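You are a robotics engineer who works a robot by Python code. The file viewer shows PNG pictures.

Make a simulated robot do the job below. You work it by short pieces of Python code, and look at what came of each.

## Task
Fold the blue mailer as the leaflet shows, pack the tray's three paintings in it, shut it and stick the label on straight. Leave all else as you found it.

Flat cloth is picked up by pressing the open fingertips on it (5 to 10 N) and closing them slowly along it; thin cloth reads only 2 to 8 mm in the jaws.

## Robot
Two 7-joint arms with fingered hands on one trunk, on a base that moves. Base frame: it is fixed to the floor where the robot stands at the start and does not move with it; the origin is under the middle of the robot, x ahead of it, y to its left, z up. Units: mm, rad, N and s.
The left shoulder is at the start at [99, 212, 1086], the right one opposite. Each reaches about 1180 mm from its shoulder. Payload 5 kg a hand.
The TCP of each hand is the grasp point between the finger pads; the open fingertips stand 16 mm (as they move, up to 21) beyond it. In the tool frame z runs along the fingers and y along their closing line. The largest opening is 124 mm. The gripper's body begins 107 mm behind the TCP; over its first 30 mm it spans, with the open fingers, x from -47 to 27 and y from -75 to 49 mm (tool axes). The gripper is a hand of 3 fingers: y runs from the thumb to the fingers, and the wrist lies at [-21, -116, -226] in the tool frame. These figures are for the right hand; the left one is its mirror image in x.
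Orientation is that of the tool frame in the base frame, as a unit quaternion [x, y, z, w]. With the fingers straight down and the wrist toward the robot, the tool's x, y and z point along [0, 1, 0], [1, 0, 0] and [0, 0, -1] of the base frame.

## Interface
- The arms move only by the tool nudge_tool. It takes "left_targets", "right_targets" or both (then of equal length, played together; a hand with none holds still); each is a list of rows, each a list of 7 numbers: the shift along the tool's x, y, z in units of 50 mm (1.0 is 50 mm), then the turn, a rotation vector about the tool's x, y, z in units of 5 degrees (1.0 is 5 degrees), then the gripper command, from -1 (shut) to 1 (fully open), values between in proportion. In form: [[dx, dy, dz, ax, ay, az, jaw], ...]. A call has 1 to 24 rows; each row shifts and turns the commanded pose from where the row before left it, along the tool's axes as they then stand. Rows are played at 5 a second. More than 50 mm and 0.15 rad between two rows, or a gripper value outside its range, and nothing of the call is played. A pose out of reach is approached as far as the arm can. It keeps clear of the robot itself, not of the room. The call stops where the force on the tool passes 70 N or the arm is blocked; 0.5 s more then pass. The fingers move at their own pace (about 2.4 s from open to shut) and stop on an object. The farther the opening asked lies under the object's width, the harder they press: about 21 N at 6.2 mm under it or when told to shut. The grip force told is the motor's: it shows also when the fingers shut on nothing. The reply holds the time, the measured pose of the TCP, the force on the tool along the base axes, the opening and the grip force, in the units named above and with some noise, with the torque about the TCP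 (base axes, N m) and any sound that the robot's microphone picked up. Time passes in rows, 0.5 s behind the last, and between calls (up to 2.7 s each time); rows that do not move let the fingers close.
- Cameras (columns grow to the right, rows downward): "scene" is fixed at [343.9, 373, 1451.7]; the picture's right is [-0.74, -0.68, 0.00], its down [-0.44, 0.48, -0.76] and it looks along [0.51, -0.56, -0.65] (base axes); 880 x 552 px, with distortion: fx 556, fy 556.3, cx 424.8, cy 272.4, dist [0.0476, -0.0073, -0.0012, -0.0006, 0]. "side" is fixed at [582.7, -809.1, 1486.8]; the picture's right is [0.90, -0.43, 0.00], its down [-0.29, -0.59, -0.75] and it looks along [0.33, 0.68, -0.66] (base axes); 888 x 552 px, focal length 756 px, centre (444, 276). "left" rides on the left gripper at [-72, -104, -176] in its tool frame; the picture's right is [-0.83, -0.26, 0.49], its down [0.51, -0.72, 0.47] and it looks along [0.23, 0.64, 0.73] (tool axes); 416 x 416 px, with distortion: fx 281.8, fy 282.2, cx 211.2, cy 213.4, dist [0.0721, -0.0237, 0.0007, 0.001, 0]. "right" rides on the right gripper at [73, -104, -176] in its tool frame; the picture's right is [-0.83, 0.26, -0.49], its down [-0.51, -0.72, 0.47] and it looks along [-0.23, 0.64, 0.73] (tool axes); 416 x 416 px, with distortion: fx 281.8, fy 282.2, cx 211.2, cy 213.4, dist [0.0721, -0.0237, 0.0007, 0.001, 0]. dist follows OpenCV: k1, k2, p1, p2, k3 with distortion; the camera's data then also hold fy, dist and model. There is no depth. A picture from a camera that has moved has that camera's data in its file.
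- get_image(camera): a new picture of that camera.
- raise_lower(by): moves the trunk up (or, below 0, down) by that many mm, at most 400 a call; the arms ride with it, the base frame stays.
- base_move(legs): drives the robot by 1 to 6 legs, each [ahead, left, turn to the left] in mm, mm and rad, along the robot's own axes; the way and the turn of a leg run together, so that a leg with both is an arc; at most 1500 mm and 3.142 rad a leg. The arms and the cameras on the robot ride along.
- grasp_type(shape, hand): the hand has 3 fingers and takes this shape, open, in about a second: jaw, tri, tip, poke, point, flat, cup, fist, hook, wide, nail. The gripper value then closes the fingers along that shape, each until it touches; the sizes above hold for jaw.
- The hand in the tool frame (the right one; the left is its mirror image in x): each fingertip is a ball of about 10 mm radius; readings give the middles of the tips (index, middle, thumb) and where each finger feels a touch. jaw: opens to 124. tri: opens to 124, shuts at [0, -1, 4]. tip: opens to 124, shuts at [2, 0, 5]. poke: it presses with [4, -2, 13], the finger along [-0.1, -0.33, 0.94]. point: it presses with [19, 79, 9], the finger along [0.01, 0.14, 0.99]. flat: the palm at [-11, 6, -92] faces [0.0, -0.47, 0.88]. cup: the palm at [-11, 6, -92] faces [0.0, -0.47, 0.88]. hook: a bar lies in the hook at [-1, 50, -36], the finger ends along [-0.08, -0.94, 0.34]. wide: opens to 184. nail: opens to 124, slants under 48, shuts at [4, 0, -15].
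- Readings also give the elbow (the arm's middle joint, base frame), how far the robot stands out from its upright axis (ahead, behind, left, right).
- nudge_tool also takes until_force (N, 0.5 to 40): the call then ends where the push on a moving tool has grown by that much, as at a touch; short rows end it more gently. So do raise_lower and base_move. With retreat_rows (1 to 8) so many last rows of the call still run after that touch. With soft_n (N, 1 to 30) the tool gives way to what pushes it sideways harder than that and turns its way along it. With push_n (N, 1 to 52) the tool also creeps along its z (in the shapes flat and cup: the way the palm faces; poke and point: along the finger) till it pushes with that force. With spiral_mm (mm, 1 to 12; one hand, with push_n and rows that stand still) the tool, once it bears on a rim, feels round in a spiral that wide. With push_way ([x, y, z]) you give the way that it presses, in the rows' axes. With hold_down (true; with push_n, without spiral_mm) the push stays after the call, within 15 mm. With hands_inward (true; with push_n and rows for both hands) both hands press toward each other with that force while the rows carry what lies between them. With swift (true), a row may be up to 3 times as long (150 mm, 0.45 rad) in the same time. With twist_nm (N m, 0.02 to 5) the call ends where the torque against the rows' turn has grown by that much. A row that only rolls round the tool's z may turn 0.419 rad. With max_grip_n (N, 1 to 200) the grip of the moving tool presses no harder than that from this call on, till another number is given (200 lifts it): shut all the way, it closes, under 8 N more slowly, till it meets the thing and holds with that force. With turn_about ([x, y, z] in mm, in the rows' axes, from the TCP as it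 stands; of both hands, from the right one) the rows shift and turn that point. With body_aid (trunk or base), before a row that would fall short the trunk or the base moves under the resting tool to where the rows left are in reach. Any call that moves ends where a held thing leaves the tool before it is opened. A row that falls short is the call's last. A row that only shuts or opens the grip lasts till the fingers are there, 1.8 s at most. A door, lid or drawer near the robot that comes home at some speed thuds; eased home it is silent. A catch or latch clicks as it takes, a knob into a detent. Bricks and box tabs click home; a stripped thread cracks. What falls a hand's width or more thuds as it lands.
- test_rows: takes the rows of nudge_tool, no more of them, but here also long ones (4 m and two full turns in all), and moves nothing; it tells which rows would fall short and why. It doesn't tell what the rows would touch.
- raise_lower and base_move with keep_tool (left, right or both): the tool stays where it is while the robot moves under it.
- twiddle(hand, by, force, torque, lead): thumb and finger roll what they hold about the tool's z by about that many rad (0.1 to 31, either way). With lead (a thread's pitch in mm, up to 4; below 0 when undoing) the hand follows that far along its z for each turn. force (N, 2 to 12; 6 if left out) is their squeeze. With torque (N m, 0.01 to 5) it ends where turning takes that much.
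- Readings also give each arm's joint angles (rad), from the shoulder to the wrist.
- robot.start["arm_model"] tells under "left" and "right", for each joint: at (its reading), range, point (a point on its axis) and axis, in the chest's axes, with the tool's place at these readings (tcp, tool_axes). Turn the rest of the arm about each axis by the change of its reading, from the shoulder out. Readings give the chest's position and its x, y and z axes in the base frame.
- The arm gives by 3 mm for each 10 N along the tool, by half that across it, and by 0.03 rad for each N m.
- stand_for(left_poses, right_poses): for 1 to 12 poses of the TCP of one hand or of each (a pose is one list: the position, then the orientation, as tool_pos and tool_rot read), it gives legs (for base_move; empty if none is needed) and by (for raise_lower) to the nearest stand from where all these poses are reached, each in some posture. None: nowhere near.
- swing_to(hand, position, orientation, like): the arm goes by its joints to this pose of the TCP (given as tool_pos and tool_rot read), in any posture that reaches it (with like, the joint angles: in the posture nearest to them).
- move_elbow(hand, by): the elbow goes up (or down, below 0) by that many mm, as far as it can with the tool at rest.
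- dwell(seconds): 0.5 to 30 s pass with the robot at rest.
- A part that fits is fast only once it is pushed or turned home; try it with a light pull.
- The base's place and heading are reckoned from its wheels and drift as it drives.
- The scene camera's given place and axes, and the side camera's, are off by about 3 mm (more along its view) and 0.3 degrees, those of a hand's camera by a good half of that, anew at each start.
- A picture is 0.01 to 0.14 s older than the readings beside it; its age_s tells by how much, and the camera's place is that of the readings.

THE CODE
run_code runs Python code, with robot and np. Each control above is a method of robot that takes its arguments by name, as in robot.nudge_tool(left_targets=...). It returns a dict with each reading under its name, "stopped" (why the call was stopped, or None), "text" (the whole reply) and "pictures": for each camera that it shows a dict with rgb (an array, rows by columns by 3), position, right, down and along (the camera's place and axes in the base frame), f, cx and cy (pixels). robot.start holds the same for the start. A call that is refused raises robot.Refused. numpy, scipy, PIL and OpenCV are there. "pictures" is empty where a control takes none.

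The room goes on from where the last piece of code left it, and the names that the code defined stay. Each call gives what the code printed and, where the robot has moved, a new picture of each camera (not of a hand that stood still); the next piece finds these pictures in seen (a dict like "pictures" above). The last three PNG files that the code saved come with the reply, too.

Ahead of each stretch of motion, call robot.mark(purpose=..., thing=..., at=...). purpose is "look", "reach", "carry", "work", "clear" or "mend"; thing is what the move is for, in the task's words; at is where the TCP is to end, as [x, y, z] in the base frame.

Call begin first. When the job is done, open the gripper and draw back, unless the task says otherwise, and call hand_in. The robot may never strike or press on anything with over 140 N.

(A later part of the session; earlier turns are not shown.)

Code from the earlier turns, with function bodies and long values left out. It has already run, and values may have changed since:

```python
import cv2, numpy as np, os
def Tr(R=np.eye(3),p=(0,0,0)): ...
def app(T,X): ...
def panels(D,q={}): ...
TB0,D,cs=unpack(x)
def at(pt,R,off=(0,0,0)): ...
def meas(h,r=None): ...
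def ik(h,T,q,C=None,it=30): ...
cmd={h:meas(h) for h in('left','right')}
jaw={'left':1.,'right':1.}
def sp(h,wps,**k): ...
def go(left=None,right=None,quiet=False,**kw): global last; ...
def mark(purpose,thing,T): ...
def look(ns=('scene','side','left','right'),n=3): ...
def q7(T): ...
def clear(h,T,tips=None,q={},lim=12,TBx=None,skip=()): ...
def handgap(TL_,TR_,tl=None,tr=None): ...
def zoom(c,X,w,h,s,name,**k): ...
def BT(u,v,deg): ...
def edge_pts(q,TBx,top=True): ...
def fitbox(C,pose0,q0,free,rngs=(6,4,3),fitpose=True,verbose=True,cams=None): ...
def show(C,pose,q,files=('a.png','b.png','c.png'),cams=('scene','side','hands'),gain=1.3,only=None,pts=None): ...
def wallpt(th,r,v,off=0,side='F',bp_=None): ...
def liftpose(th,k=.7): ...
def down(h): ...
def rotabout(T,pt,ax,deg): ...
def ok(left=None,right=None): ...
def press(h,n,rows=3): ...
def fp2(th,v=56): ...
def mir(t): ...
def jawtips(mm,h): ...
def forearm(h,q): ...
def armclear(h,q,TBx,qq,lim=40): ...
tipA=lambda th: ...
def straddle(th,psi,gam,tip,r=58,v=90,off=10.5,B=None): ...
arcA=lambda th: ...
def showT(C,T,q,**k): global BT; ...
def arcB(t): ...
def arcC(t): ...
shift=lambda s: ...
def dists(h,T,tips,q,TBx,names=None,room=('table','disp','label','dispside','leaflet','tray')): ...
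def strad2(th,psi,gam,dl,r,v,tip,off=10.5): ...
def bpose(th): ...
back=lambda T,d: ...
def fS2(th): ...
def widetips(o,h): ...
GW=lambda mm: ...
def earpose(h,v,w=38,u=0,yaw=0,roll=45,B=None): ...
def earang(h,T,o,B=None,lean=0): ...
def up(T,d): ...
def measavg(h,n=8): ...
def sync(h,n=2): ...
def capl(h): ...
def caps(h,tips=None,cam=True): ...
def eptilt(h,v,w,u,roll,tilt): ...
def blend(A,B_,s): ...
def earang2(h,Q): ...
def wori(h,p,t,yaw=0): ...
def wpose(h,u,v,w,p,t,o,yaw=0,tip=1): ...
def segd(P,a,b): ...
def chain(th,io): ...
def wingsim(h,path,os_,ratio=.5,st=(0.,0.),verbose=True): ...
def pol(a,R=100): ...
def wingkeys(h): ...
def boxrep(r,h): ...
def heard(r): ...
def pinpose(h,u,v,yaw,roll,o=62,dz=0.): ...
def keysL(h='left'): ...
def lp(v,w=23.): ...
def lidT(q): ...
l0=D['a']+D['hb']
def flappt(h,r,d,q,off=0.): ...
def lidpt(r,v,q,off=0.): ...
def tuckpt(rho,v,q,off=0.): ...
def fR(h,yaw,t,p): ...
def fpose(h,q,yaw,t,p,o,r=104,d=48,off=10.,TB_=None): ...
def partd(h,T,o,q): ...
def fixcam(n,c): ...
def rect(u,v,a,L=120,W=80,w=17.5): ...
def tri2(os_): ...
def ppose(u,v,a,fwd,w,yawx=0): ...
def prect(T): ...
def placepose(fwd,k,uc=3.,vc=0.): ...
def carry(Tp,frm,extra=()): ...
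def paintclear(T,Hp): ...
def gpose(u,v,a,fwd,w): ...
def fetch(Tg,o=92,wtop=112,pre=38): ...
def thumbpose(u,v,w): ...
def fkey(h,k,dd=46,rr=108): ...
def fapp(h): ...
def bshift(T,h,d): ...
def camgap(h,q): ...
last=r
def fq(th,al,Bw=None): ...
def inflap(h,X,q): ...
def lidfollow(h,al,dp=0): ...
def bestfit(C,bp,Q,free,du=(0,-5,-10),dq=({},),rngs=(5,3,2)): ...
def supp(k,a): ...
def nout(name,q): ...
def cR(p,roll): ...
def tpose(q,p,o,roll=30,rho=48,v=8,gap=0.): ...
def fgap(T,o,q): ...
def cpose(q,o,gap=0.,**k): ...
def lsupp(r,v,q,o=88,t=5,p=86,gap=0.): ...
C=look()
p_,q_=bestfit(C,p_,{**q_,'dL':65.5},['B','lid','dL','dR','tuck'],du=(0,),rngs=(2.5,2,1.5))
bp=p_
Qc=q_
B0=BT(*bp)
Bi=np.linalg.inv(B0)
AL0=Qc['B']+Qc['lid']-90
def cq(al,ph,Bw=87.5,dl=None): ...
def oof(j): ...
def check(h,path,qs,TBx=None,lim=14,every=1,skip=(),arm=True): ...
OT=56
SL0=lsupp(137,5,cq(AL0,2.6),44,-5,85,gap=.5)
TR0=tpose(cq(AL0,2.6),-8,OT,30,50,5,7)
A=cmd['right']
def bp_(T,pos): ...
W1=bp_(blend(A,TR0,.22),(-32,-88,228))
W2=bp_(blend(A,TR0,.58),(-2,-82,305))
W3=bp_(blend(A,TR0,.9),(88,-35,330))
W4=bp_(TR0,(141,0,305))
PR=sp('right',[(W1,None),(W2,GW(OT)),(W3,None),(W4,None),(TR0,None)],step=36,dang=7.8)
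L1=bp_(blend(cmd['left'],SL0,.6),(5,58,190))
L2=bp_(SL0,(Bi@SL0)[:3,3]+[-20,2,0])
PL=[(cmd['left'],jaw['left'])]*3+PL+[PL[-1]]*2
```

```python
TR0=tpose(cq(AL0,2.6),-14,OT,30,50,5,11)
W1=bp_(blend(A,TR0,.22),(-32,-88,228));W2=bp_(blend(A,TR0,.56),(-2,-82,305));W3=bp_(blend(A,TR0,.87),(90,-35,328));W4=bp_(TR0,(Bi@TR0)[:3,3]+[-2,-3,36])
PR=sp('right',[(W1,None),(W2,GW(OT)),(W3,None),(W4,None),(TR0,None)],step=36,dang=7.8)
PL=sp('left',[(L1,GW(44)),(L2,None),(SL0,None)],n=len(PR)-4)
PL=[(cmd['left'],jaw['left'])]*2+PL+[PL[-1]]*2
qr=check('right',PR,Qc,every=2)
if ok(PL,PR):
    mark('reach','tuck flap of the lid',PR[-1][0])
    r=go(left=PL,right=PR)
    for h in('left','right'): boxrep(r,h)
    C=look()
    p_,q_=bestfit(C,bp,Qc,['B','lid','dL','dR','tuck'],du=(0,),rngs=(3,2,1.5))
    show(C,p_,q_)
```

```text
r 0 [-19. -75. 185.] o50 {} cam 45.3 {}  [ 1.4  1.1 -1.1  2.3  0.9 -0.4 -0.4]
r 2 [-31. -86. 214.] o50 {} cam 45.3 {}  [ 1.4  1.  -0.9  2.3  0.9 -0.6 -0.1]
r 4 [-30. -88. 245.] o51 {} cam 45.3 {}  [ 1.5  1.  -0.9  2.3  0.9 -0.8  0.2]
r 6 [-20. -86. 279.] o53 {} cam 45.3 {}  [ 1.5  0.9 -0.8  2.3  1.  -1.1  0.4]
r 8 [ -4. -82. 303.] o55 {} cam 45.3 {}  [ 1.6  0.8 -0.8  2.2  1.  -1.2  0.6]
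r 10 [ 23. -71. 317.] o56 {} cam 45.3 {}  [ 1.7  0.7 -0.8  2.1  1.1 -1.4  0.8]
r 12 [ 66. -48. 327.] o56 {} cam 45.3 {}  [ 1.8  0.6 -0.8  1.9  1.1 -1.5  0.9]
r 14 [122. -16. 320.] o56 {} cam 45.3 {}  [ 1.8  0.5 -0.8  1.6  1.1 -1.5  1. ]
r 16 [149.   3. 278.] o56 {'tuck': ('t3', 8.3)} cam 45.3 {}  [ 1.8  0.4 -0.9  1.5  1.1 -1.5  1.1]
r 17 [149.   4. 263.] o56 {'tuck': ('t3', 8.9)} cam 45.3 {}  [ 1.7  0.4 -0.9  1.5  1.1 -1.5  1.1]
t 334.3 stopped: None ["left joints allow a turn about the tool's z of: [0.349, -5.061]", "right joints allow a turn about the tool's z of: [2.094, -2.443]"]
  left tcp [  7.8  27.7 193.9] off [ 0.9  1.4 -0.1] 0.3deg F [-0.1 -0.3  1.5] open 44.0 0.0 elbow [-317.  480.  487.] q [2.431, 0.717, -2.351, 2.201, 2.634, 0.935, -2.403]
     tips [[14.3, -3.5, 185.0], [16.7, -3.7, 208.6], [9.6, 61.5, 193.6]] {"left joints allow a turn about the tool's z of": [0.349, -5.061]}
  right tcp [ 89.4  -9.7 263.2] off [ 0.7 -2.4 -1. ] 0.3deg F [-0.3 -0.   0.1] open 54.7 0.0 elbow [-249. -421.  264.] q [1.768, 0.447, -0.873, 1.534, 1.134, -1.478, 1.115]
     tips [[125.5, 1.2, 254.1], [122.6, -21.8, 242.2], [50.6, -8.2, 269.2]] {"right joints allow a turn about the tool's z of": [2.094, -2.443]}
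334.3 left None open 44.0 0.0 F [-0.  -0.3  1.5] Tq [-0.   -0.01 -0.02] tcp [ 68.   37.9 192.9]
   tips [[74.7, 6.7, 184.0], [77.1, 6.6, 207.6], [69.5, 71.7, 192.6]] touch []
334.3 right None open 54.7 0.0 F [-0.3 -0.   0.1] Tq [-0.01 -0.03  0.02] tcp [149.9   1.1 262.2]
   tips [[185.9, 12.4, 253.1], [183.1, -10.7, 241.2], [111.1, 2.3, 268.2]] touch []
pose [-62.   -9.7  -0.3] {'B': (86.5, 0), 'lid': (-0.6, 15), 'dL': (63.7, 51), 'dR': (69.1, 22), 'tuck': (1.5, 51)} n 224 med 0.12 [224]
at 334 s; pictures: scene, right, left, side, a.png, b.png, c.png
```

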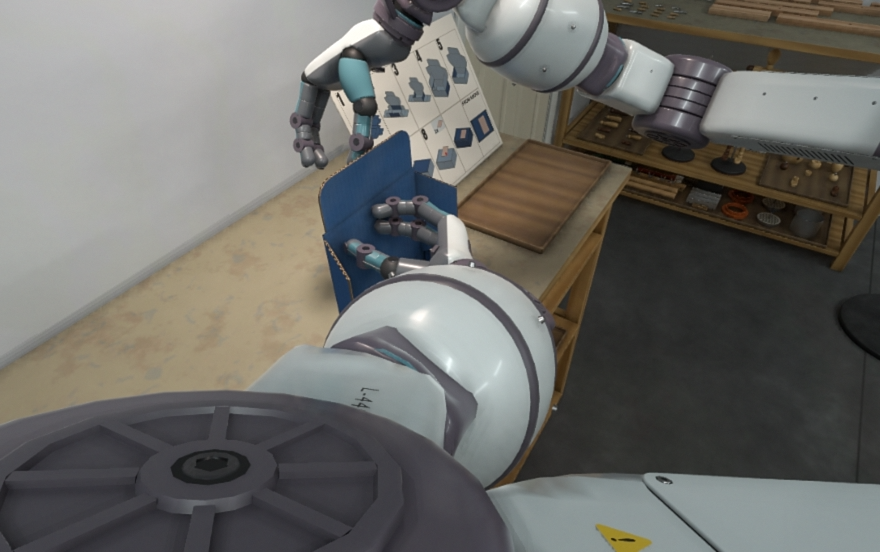

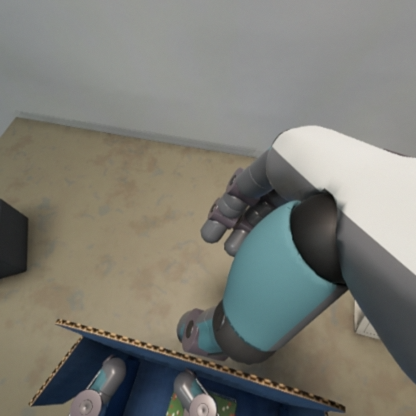

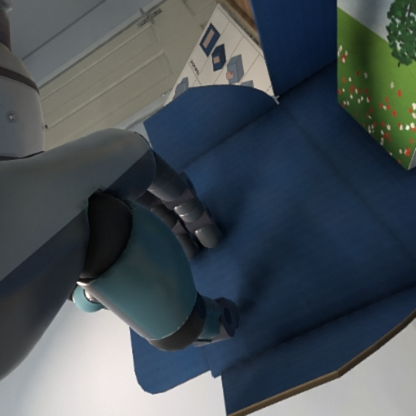

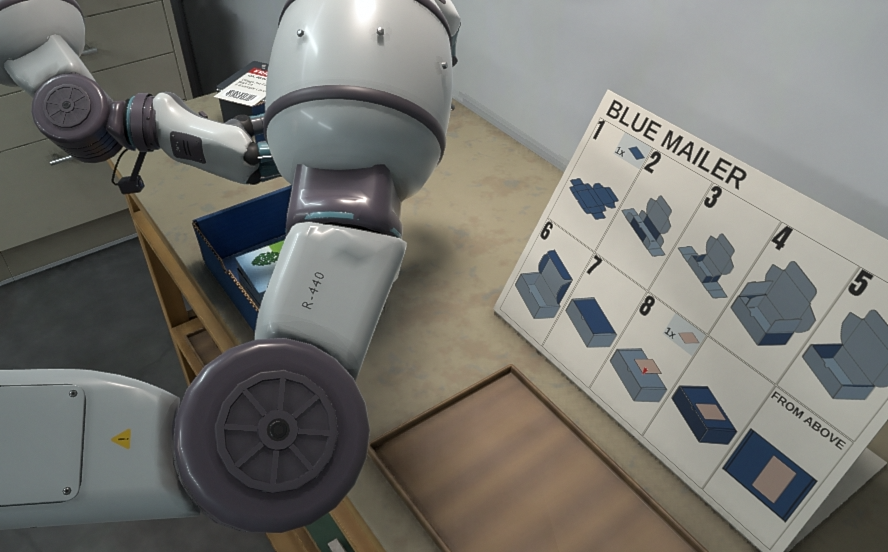

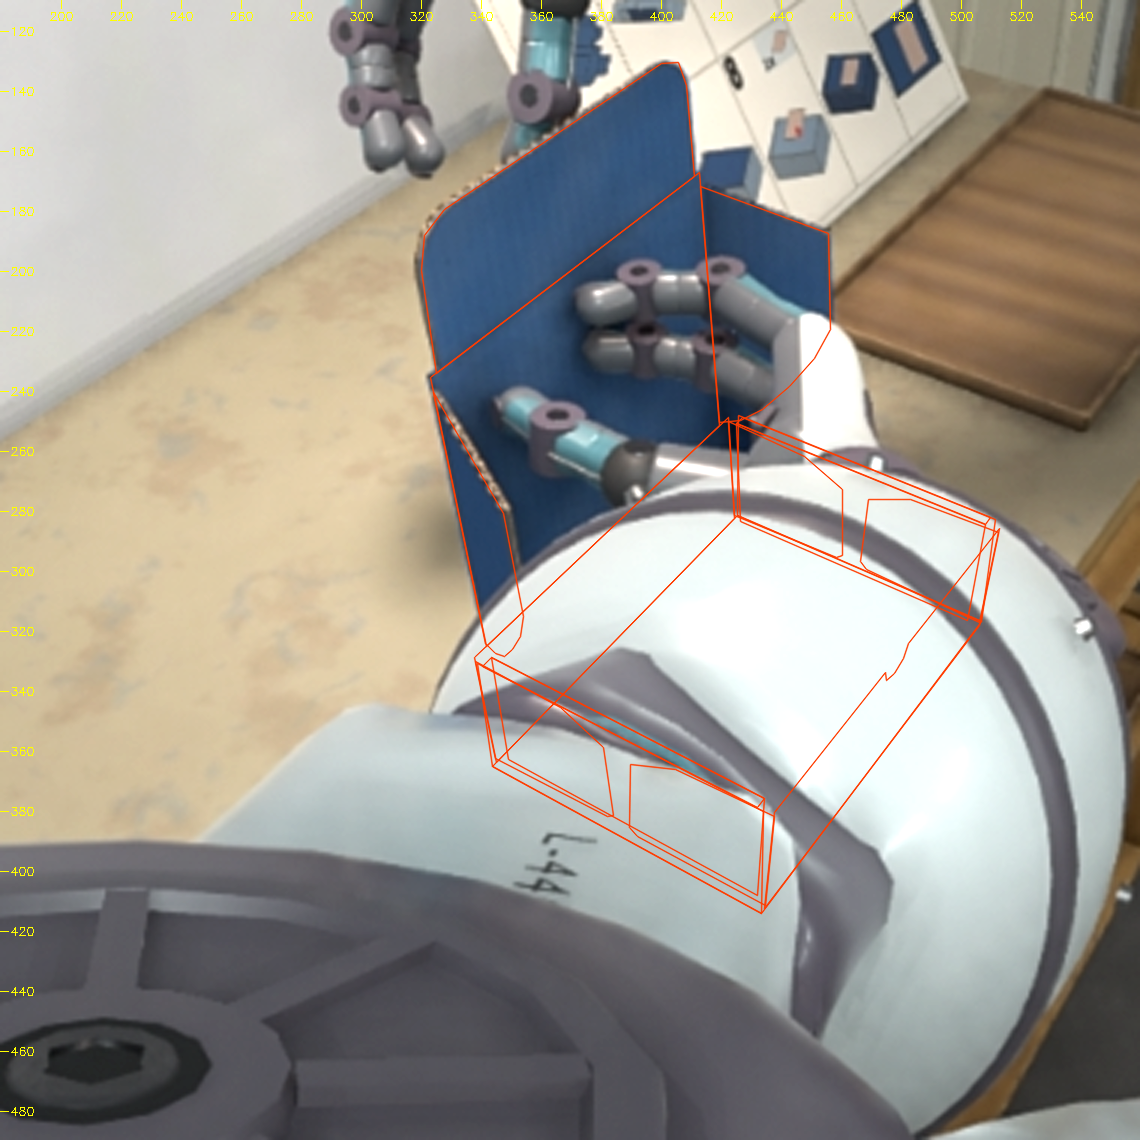

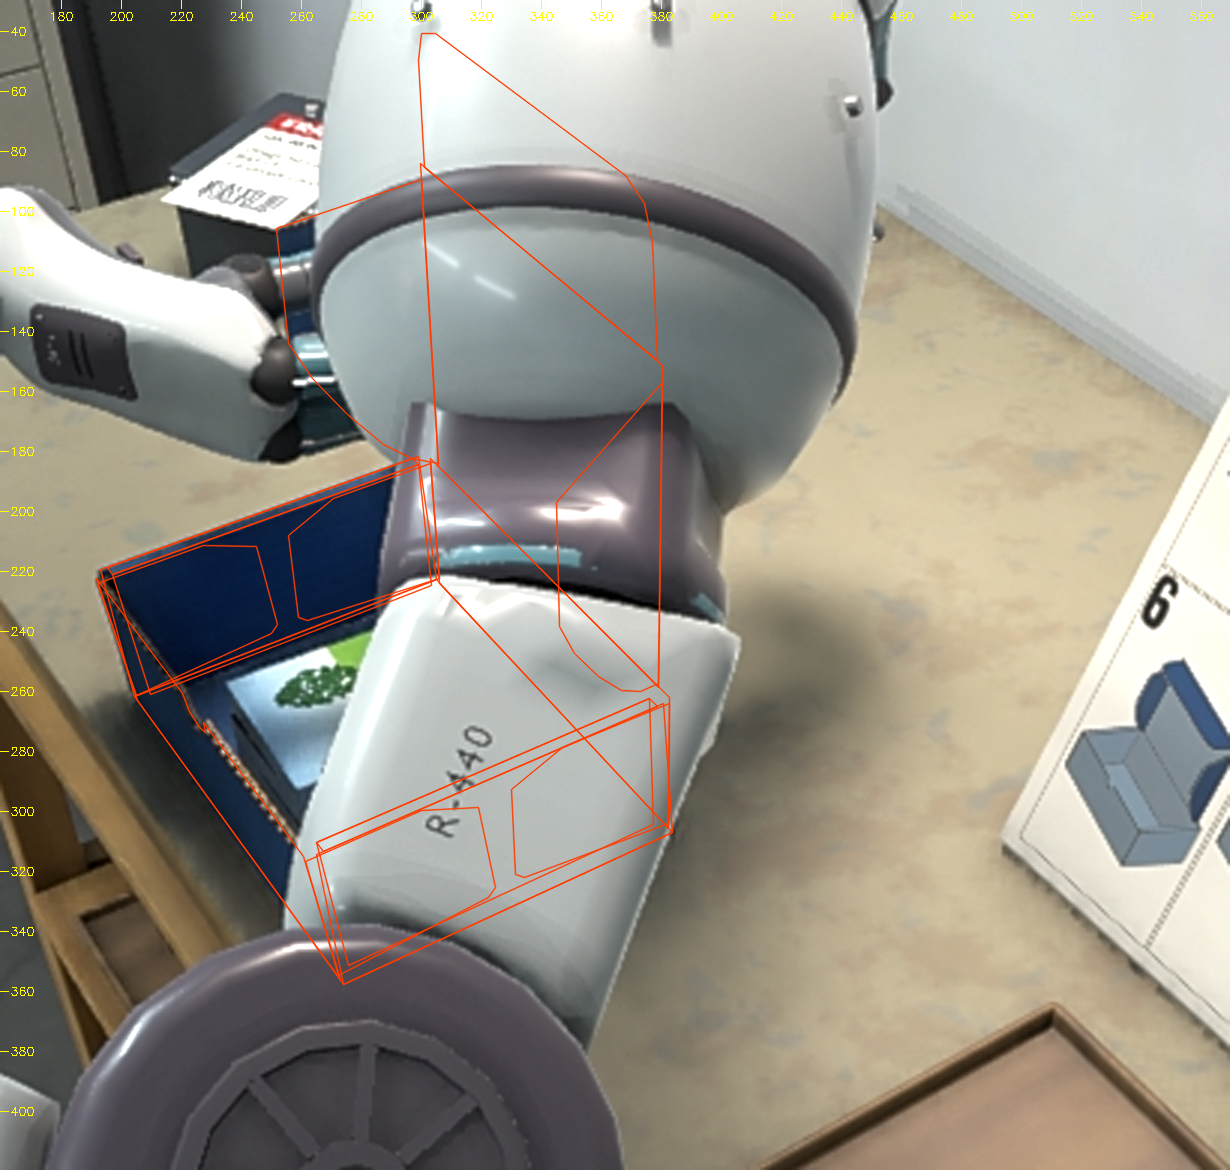

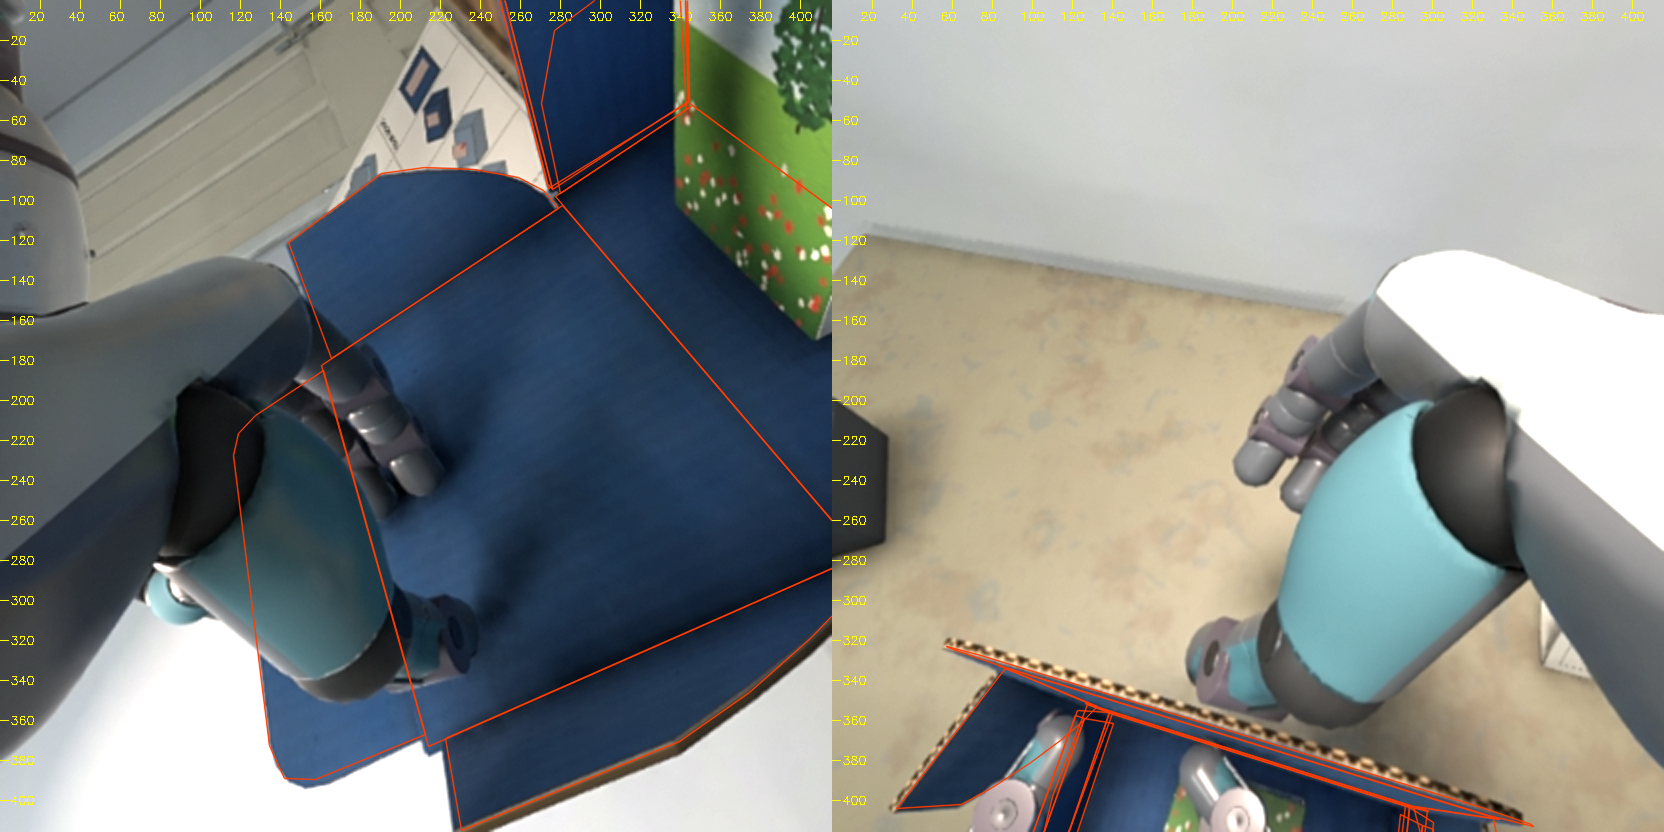

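```python
AS=-3.3
def tk(ph,p,gap=0.,al=AS,rho=50): return tpose(cq(al,ph),p,OT,30,rho,6,gap)
PR=[(tk(3,-14,3),GW(OT))]+[(tk(ph,-14-.06*ph),GW(OT)) for ph in(8,15,23,31,39,46,52)]
if ok(None,PR):
    mark('work','tuck flap of the lid',tk(97,-22))
    r=go(right=PR,quiet=True)
    for h in('left','right'): boxrep(r,h)
    C=look()
    p_,q_=bestfit(C,bp,{**Qc,'tuck':50},['lid','dL','dR','tuck'],du=(0,4),dq=({},{'tuck':-6},{'tuck':5}),rngs=(4,2,1.5))
    show(C,p_,q_,files=('a.png','c.png'),cams=('scene','hands'))
```

```text
336.3 left None open 44.0 0.1 F [-7.3 -0.3 -2. ] Tq [ 0.08 -0.12 -0.19] tcp [ 64.6  37.1 192.4]
   tips [[71.2, 5.9, 183.5], [72.9, 6.6, 206.3], [66.3, 70.9, 192.1]] touch [None, [83.4, 10.1, 211.9], None]
336.3 right None open 54.4 0.1 F [6.3 0.2 1.3] Tq [ 0.01  0.08 -0.04] tcp [101.2   3.4 256.3]
   tips [[136.7, 14.5, 245.4], [133.2, -8.5, 233.5], [65.1, 6.4, 264.9]] touch [None, None, [58.0, 5.3, 252.8]]
pose [-55.15  -9.43  -2.85] {'lid': (0.5, 15), 'dL': (65.9, 4), 'dR': (80.2, 1), 'tuck': (44.1, 13)} n 51 med 0.22 [51, 51, 50, 49, 48, 44]
at 336 s; pictures: scene, right, side, a.png, c.png
```

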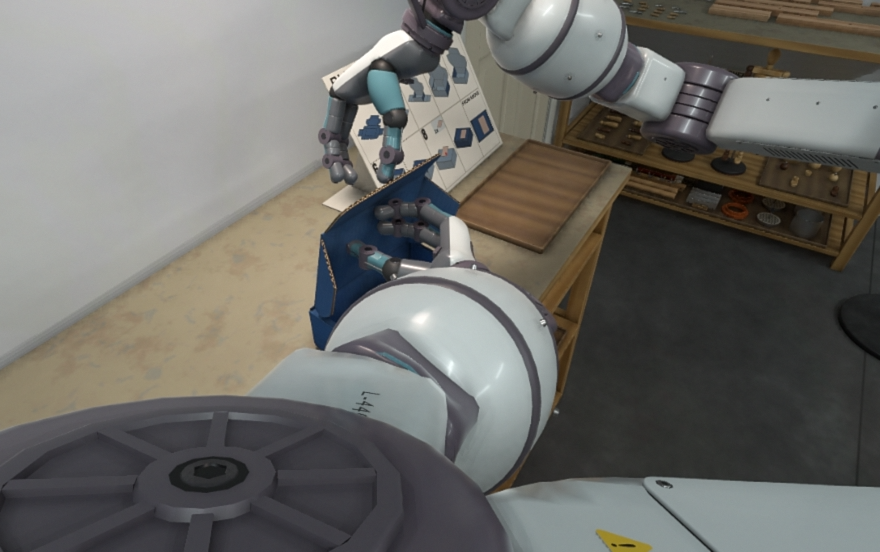

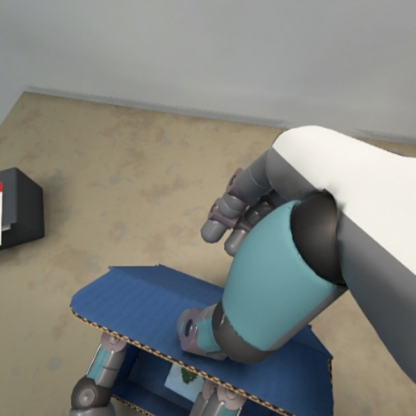

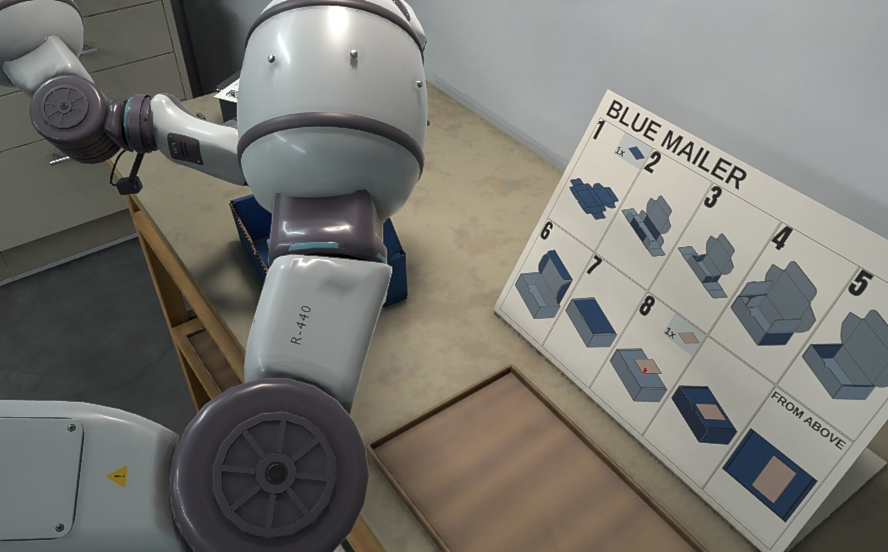

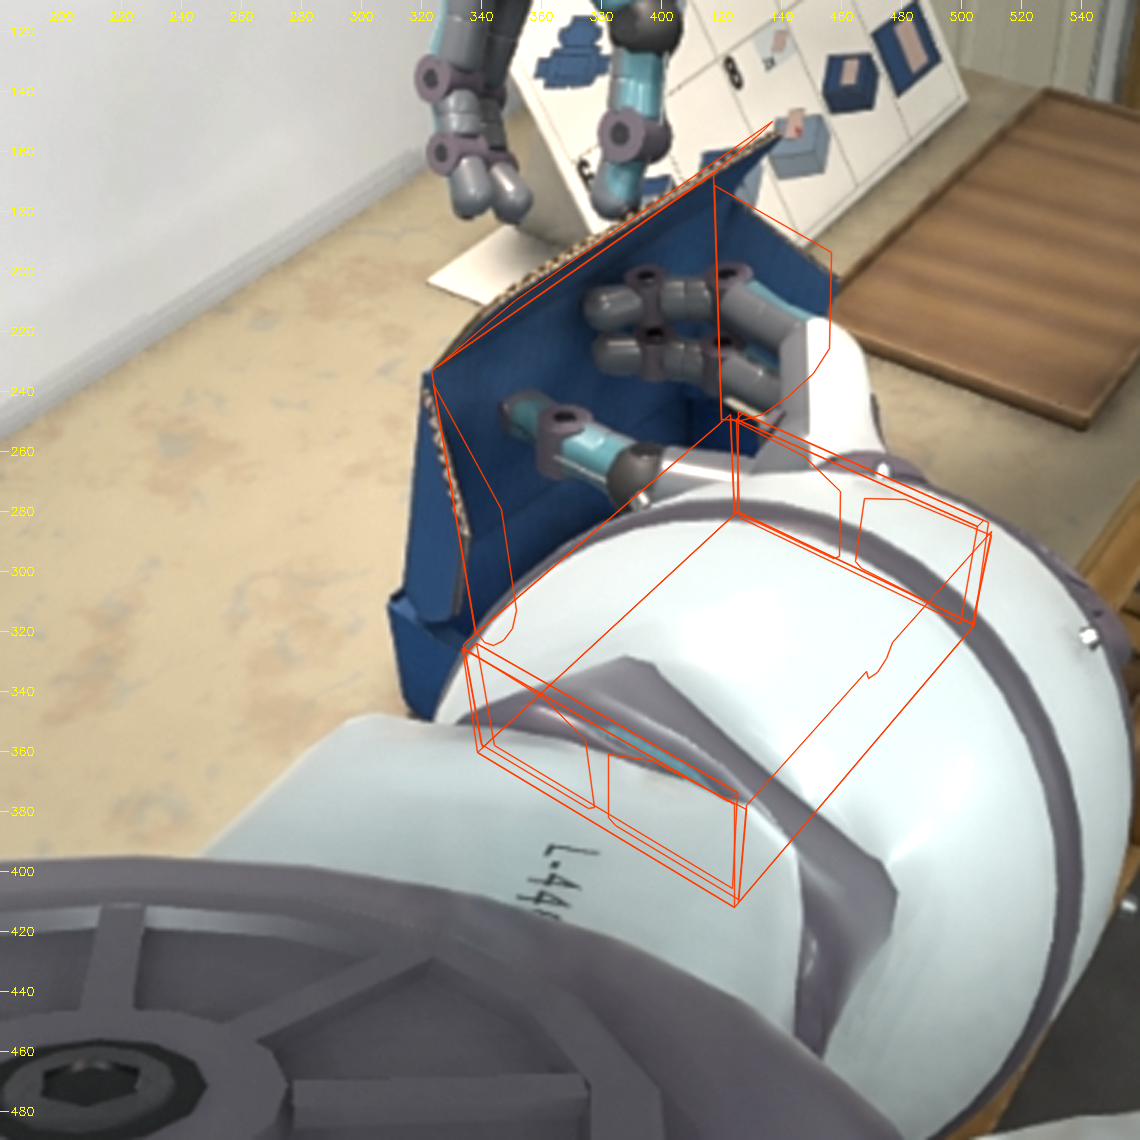

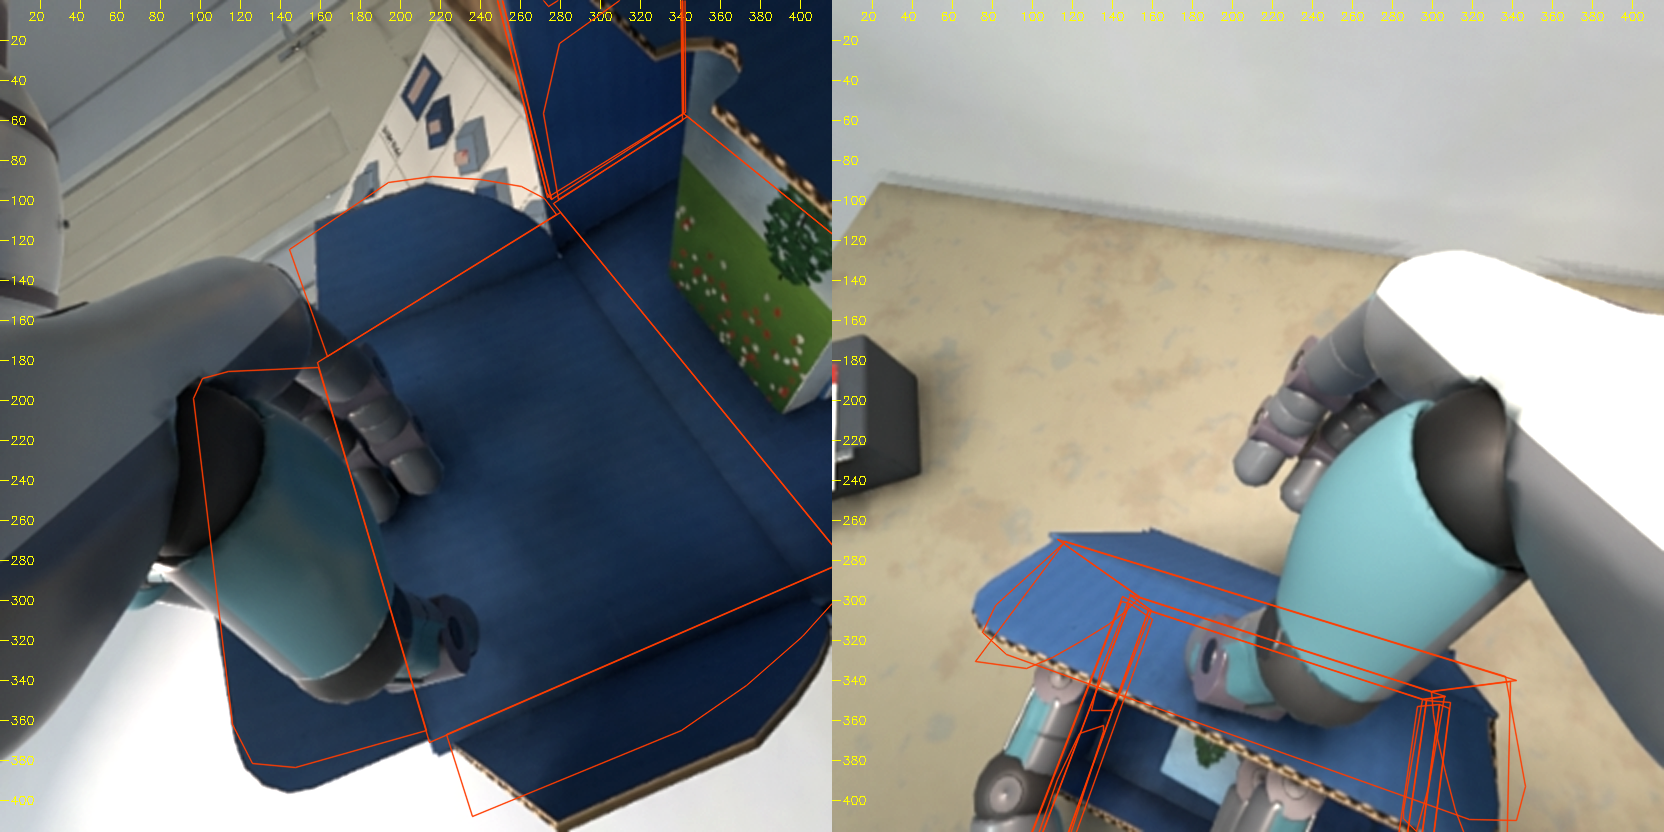

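```python
best_=[]
import io,contextlib
for du,dv,dy,al,ph in[(45,0,-8,14,25),(40,0,-8,12,30),(50,0,-8,17,25),(45,0,-11,14,30),(45,0,-5,14,20),(35,0,-8,10,30)]:
    f=io.StringIO()
    with contextlib.redirect_stdout(f): p,q=fitbox(C,np.array(bp)+[du,dv,dy],{**Qc,'lid':al+2,'tuck':ph},['B','lid','dL','dR','tuck'],(8,5,3,2))
    s=f.getvalue().strip();print(s);best_.append((int(s.split(' n ')[1].split()[0]),p,q))
best_.sort(key=lambda a:-a[0]);_,p_,q_=best_[0]
show(C,p_,q_)
```

```text
pose [-15.73  -5.05  -7.4 ] {'B': (88.1, 35), 'lid': (17.5, 54), 'dL': (98.2, 42), 'dR': (71.1, 34), 'tuck': (22.7, 50)} n 309 med 0.2
pose [-15.86  -4.86  -7.27] {'B': (88.1, 34), 'lid': (17.4, 60), 'dL': (98.6, 42), 'dR': (68.1, 39), 'tuck': (23.0, 52)} n 325 med 0.2
pose [-10.21  -5.71  -7.41] {'B': (92.9, 36), 'lid': (12.4, 62), 'dL': (64.5, 56), 'dR': (68.3, 39), 'tuck': (23.2, 51)} n 305 med 0.22
pose [-13.81  -6.77  -8.43] {'B': (89.4, 23), 'lid': (16.5, 48), 'dL': (65.9, 38), 'dR': (67.0, 34), 'tuck': (22.0, 38)} n 272 med 0.25
pose [-9.67 -5.68 -7.3 ] {'B': (93.2, 36), 'lid': (12.1, 62), 'dL': (-41.2, 4), 'dR': (69.1, 36), 'tuck': (222.3, 11)} n 215 med 0.19
pose [-16.17  -5.12  -7.47] {'B': (87.7, 30), 'lid': (17.9, 51), 'dL': (43.6, 38), 'dR': (70.8, 34), 'tuck': (23.0, 46)} n 308 med 0.23
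at 336 s; pictures: a.png, b.png, c.png
```

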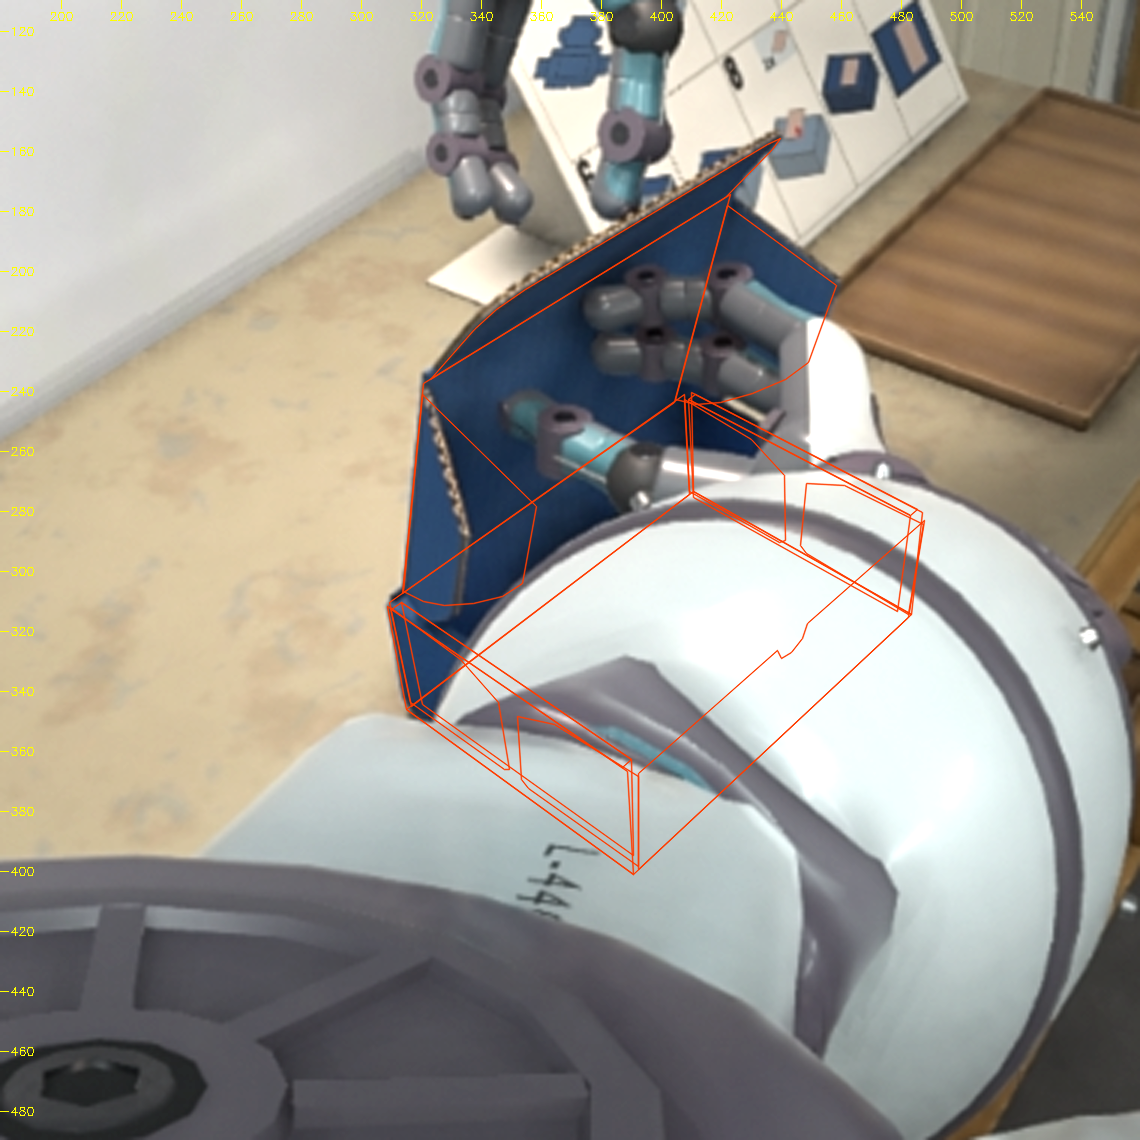

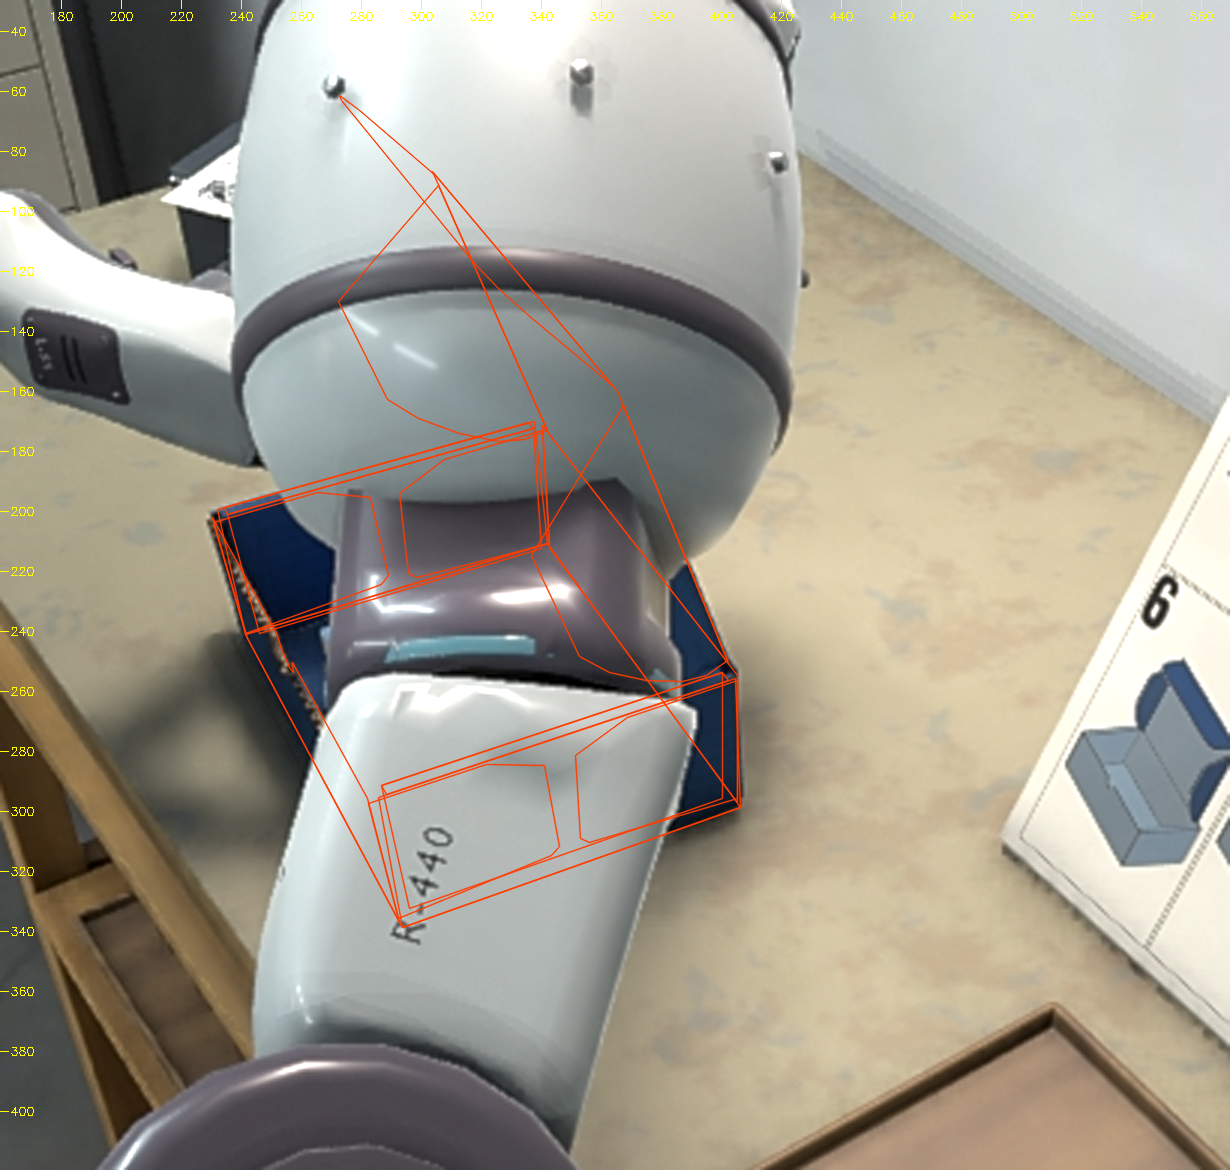

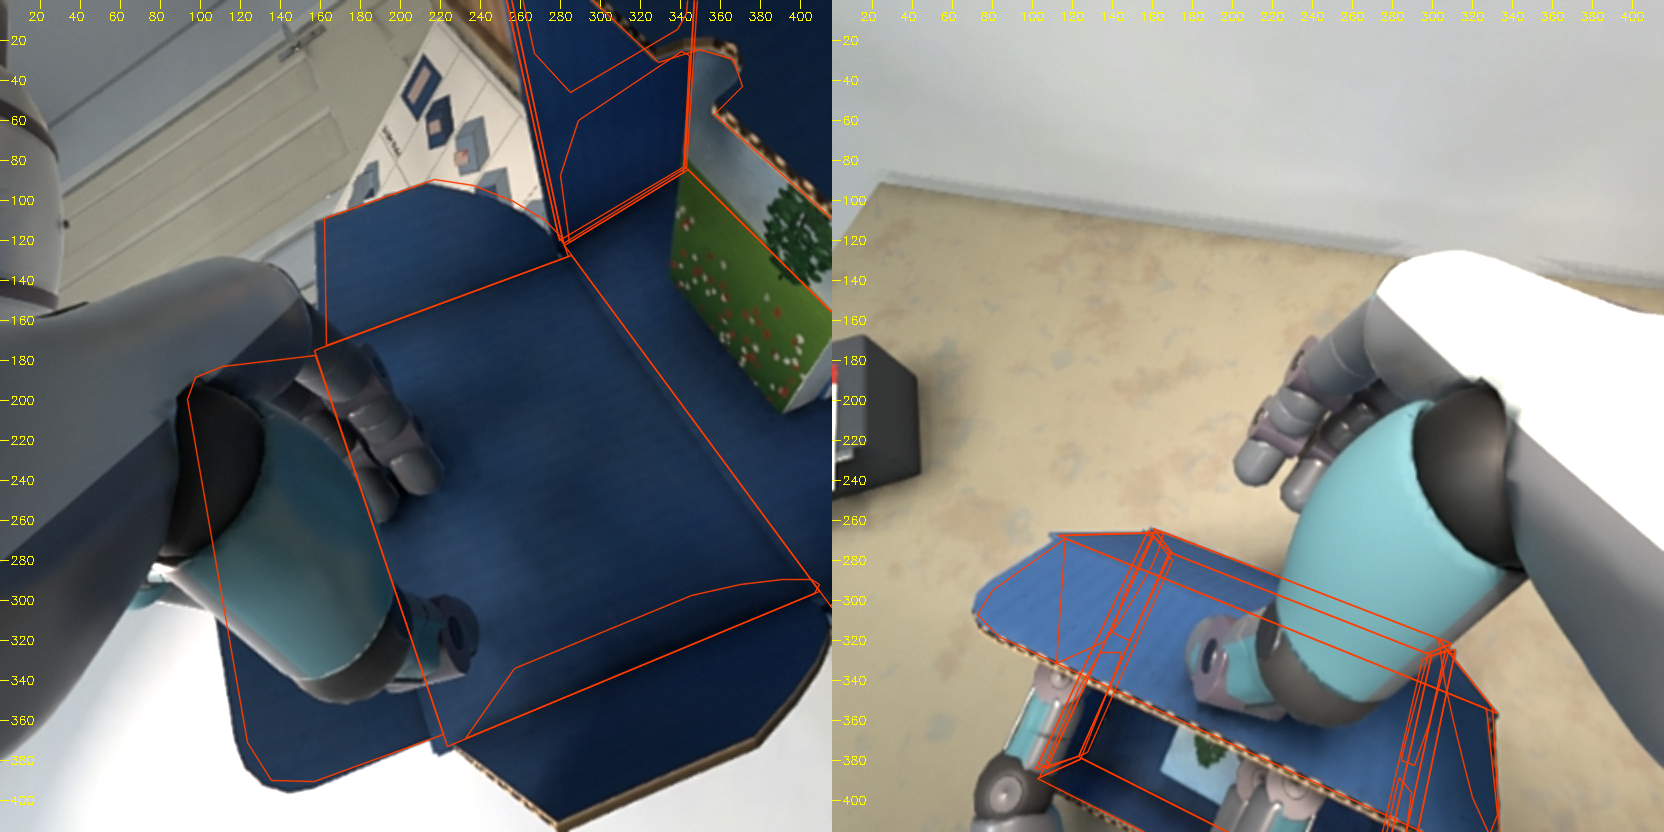

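```python
Bold=B0.copy()
p_,q_=bestfit(C,p_,{**q_,'dL':64,'dR':68},['B','lid','dL','dR','tuck'],du=(0,),rngs=(3,2,1.5))
bp=p_;Qc=q_;B0=BT(*bp);Bi=np.linalg.inv(B0)
AL=Qc['B']+Qc['lid']-90;print('alpha',AL)
def inpanel(n,X,q,off0=0): p=app(np.linalg.inv(B0@panels(D,q)[n][0]),X);return np.array([p[0]-l0-(D['L'] if n=='tuck' else 0),p[1],-p[2]]).round(1)
for h,n,k in(('left','lid',1),('right','tuck',2)):
    M=meas(h);print(h,'touch',inpanel(n,app(M,last[h+'_touch'][k]),Qc),'tip',inpanel(n,app(M,last[h+'_fingertips'][k]),Qc),'cmd tip',inpanel(n,app(cmd[h],widetips(oof(jaw[h]),h)[k]),Qc))
def cq(al,ph,Bw=88.,dl=None):
    q={**Qc,'B':Bw,'lid':al+90-Bw,'tuck':ph}
    if dl is not None: q.update(dL=dl,dR=dl)
    return q
RL=cmd['left'][:3,:3]
def lsup2(r,v,q,off): return at(app(B0,lidpt(r,v,q,off)),RL,widetips(44,'left')[1])
for ph,r,p in[(30,136,-16),(45,134,-15),(60,129,-13),(75,120,-11),(88,110,-9),(100,101,-7)]:
    q=cq(AL-1,ph);T=tpose(q,p,OT,30,50,8,-1);TL=lsup2(r,11,q,-9)
    print(ph,'R',fgap(T,OT,q),round(partd('right',T,OT,q)['t_lid'],1),'L',{k:round(x,1) for k,x in partd('left',TL,44,q).items()},handgap(TL,T,widetips(44,'left'),widetips(OT,'right')))
```

```text
pose [-15.84  -4.71  -7.22] {'B': (87.9, 28), 'lid': (17.7, 47), 'dL': (64.7, 40), 'dR': (68.6, 31), 'tuck': (22.6, 49)} n 269 med 0.15 [269]
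alpha 15.609755229929732
left touch [147.    9.3  -1.8] tip [144.3   4.7 -12.9] cmd tip [145.3   3.5  -9.1]
right touch [45.4  1.7  3.3] tip [50.7  3.5 16.2] cmd tip [53.   2.6 12.2]
30 R [(np.float64(43.7), 164), (np.float64(37.2), 153)] 0.3 L {'f_lid': -2.5, 'mtip': -2.5, 'f_flap': 75.0, 'f_tuck': 5.0, 't_flap': 20.9, 't_lid': 15.7, 'body': 55.2, 'walls': 93.5} ('m2', 't3', 37)
45 R [(np.float64(32.3), 160), (np.float64(25.9), 149)] 0.8 L {'f_lid': -2.5, 'mtip': -2.5, 'f_flap': 75.0, 'f_tuck': 6.7, 't_flap': 20.9, 't_lid': 15.7, 'body': 39.3, 'walls': 91.6} ('m3', 'm3', 29)
60 R [(np.float64(22.5), 154), (np.float64(16.5), 143)] 0.5 L {'f_lid': -2.5, 'mtip': -2.5, 'f_flap': 75.0, 'f_tuck': 11.2, 't_flap': 20.9, 't_lid': 15.7, 'body': 26.3, 'walls': 86.8} ('m3', 'm3', 20)
75 R [(np.float64(15.1), 145), (np.float64(9.5), 133)] -0.4 L {'f_lid': -2.5, 'mtip': -2.5, 'f_flap': 75.0, 'f_tuck': 12.6, 't_flap': 20.9, 't_lid': 15.7, 'body': 17.8, 'walls': 78.2} ('m3', 'm3', 14)
88 R [(np.float64(11.5), 135), (np.float64(6.4), 123)] -1.8 L {'f_lid': -2.5, 'mtip': -2.5, 'f_flap': 75.0, 'f_tuck': 7.5, 't_flap': 20.9, 't_lid': 15.7, 'body': 14.6, 'walls': 68.7} ('m3', 'm3', 12)
100 R [(np.float64(11.1), 126), (np.float64(6.4), 114)] -3.3 L {'f_lid': -2.5, 'mtip': -2.5, 'f_flap': 75.0, 'f_tuck': 3.7, 't_flap': 20.9, 't_lid': 15.7, 'body': 14.9, 'walls': 60.1} ('m3', 'm3', 11)
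at 336 s; pictures: none, as the robot has not moved
```

```python
KS=[(28,143,-17,52),(35,140,-16.5,51),(43,137,-15.5,50),(52,133,-14,50),(61,128,-13,50),(70,122,-11.5,50),(78,116,-10.5,50)]
PR=[];PL=[]
R_0=cmd['right'][:3,:3]
for i,(ph,r_,p,rho) in enumerate(KS):
    q=cq(AL-.3*min(i,3),ph);T=tpose(q,p,OT,30,rho,3,-1.5)
    s=min(1,(i+1)/4);R=blend(cmd['right'],T,s)[:3,:3];tip=widetips(OT,'right')[2]
    PR.append((at(app(T,tip),R,tip),GW(OT)));PL.append((lsup2(r_,3.5,q,-9.5),GW(44)))
if ok(PL,PR):
    mark('work','tuck flap of the lid',PR[-1][0])
    r=go(left=PL,right=PR,quiet=True)
    for h in('left','right'): boxrep(r,h)
    C=look()
    p_,q_=bestfit(C,bp,{**Qc,'tuck':72},['B','lid','dR','tuck'],du=(0,6),dq=({},{'tuck':-8,'lid':3},{'tuck':5}),rngs=(6,4,2,1.5))
    show(C,p_,q_)
```

```text
338.4 left None open 44.6 0.1 F [-2.  -0.   0.5] Tq [-0.01 -0.05 -0.05] tcp [ 27.   32.9 166. ]
   tips [[37.4, 2.7, 157.1], [39.6, 1.3, 180.9], [24.6, 66.7, 165.7]] touch [None, [50.2, 7.2, 185.0], None]
338.4 right None open 56.2 0.1 F [ 1.5 -0.5  3.8] Tq [0.02 0.15 0.05] tcp [ 29.6  -0.4 222.5]
   tips [[66.1, 10.7, 215.5], [63.9, -12.3, 203.4], [-10.7, 1.5, 225.5]] touch [None, None, [-16.9, 0.3, 212.9]]
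pose [-11.21  -5.52  -8.3 ] {'B': (88.5, 14), 'lid': (16.4, 55), 'dR': (70.4, 32), 'tuck': (78.8, 52)} n 254 med 0.18 [254, 254, 253, 253, 245, 241]
at 338 s; pictures: scene, right, left, side, a.png, b.png, c.png
```

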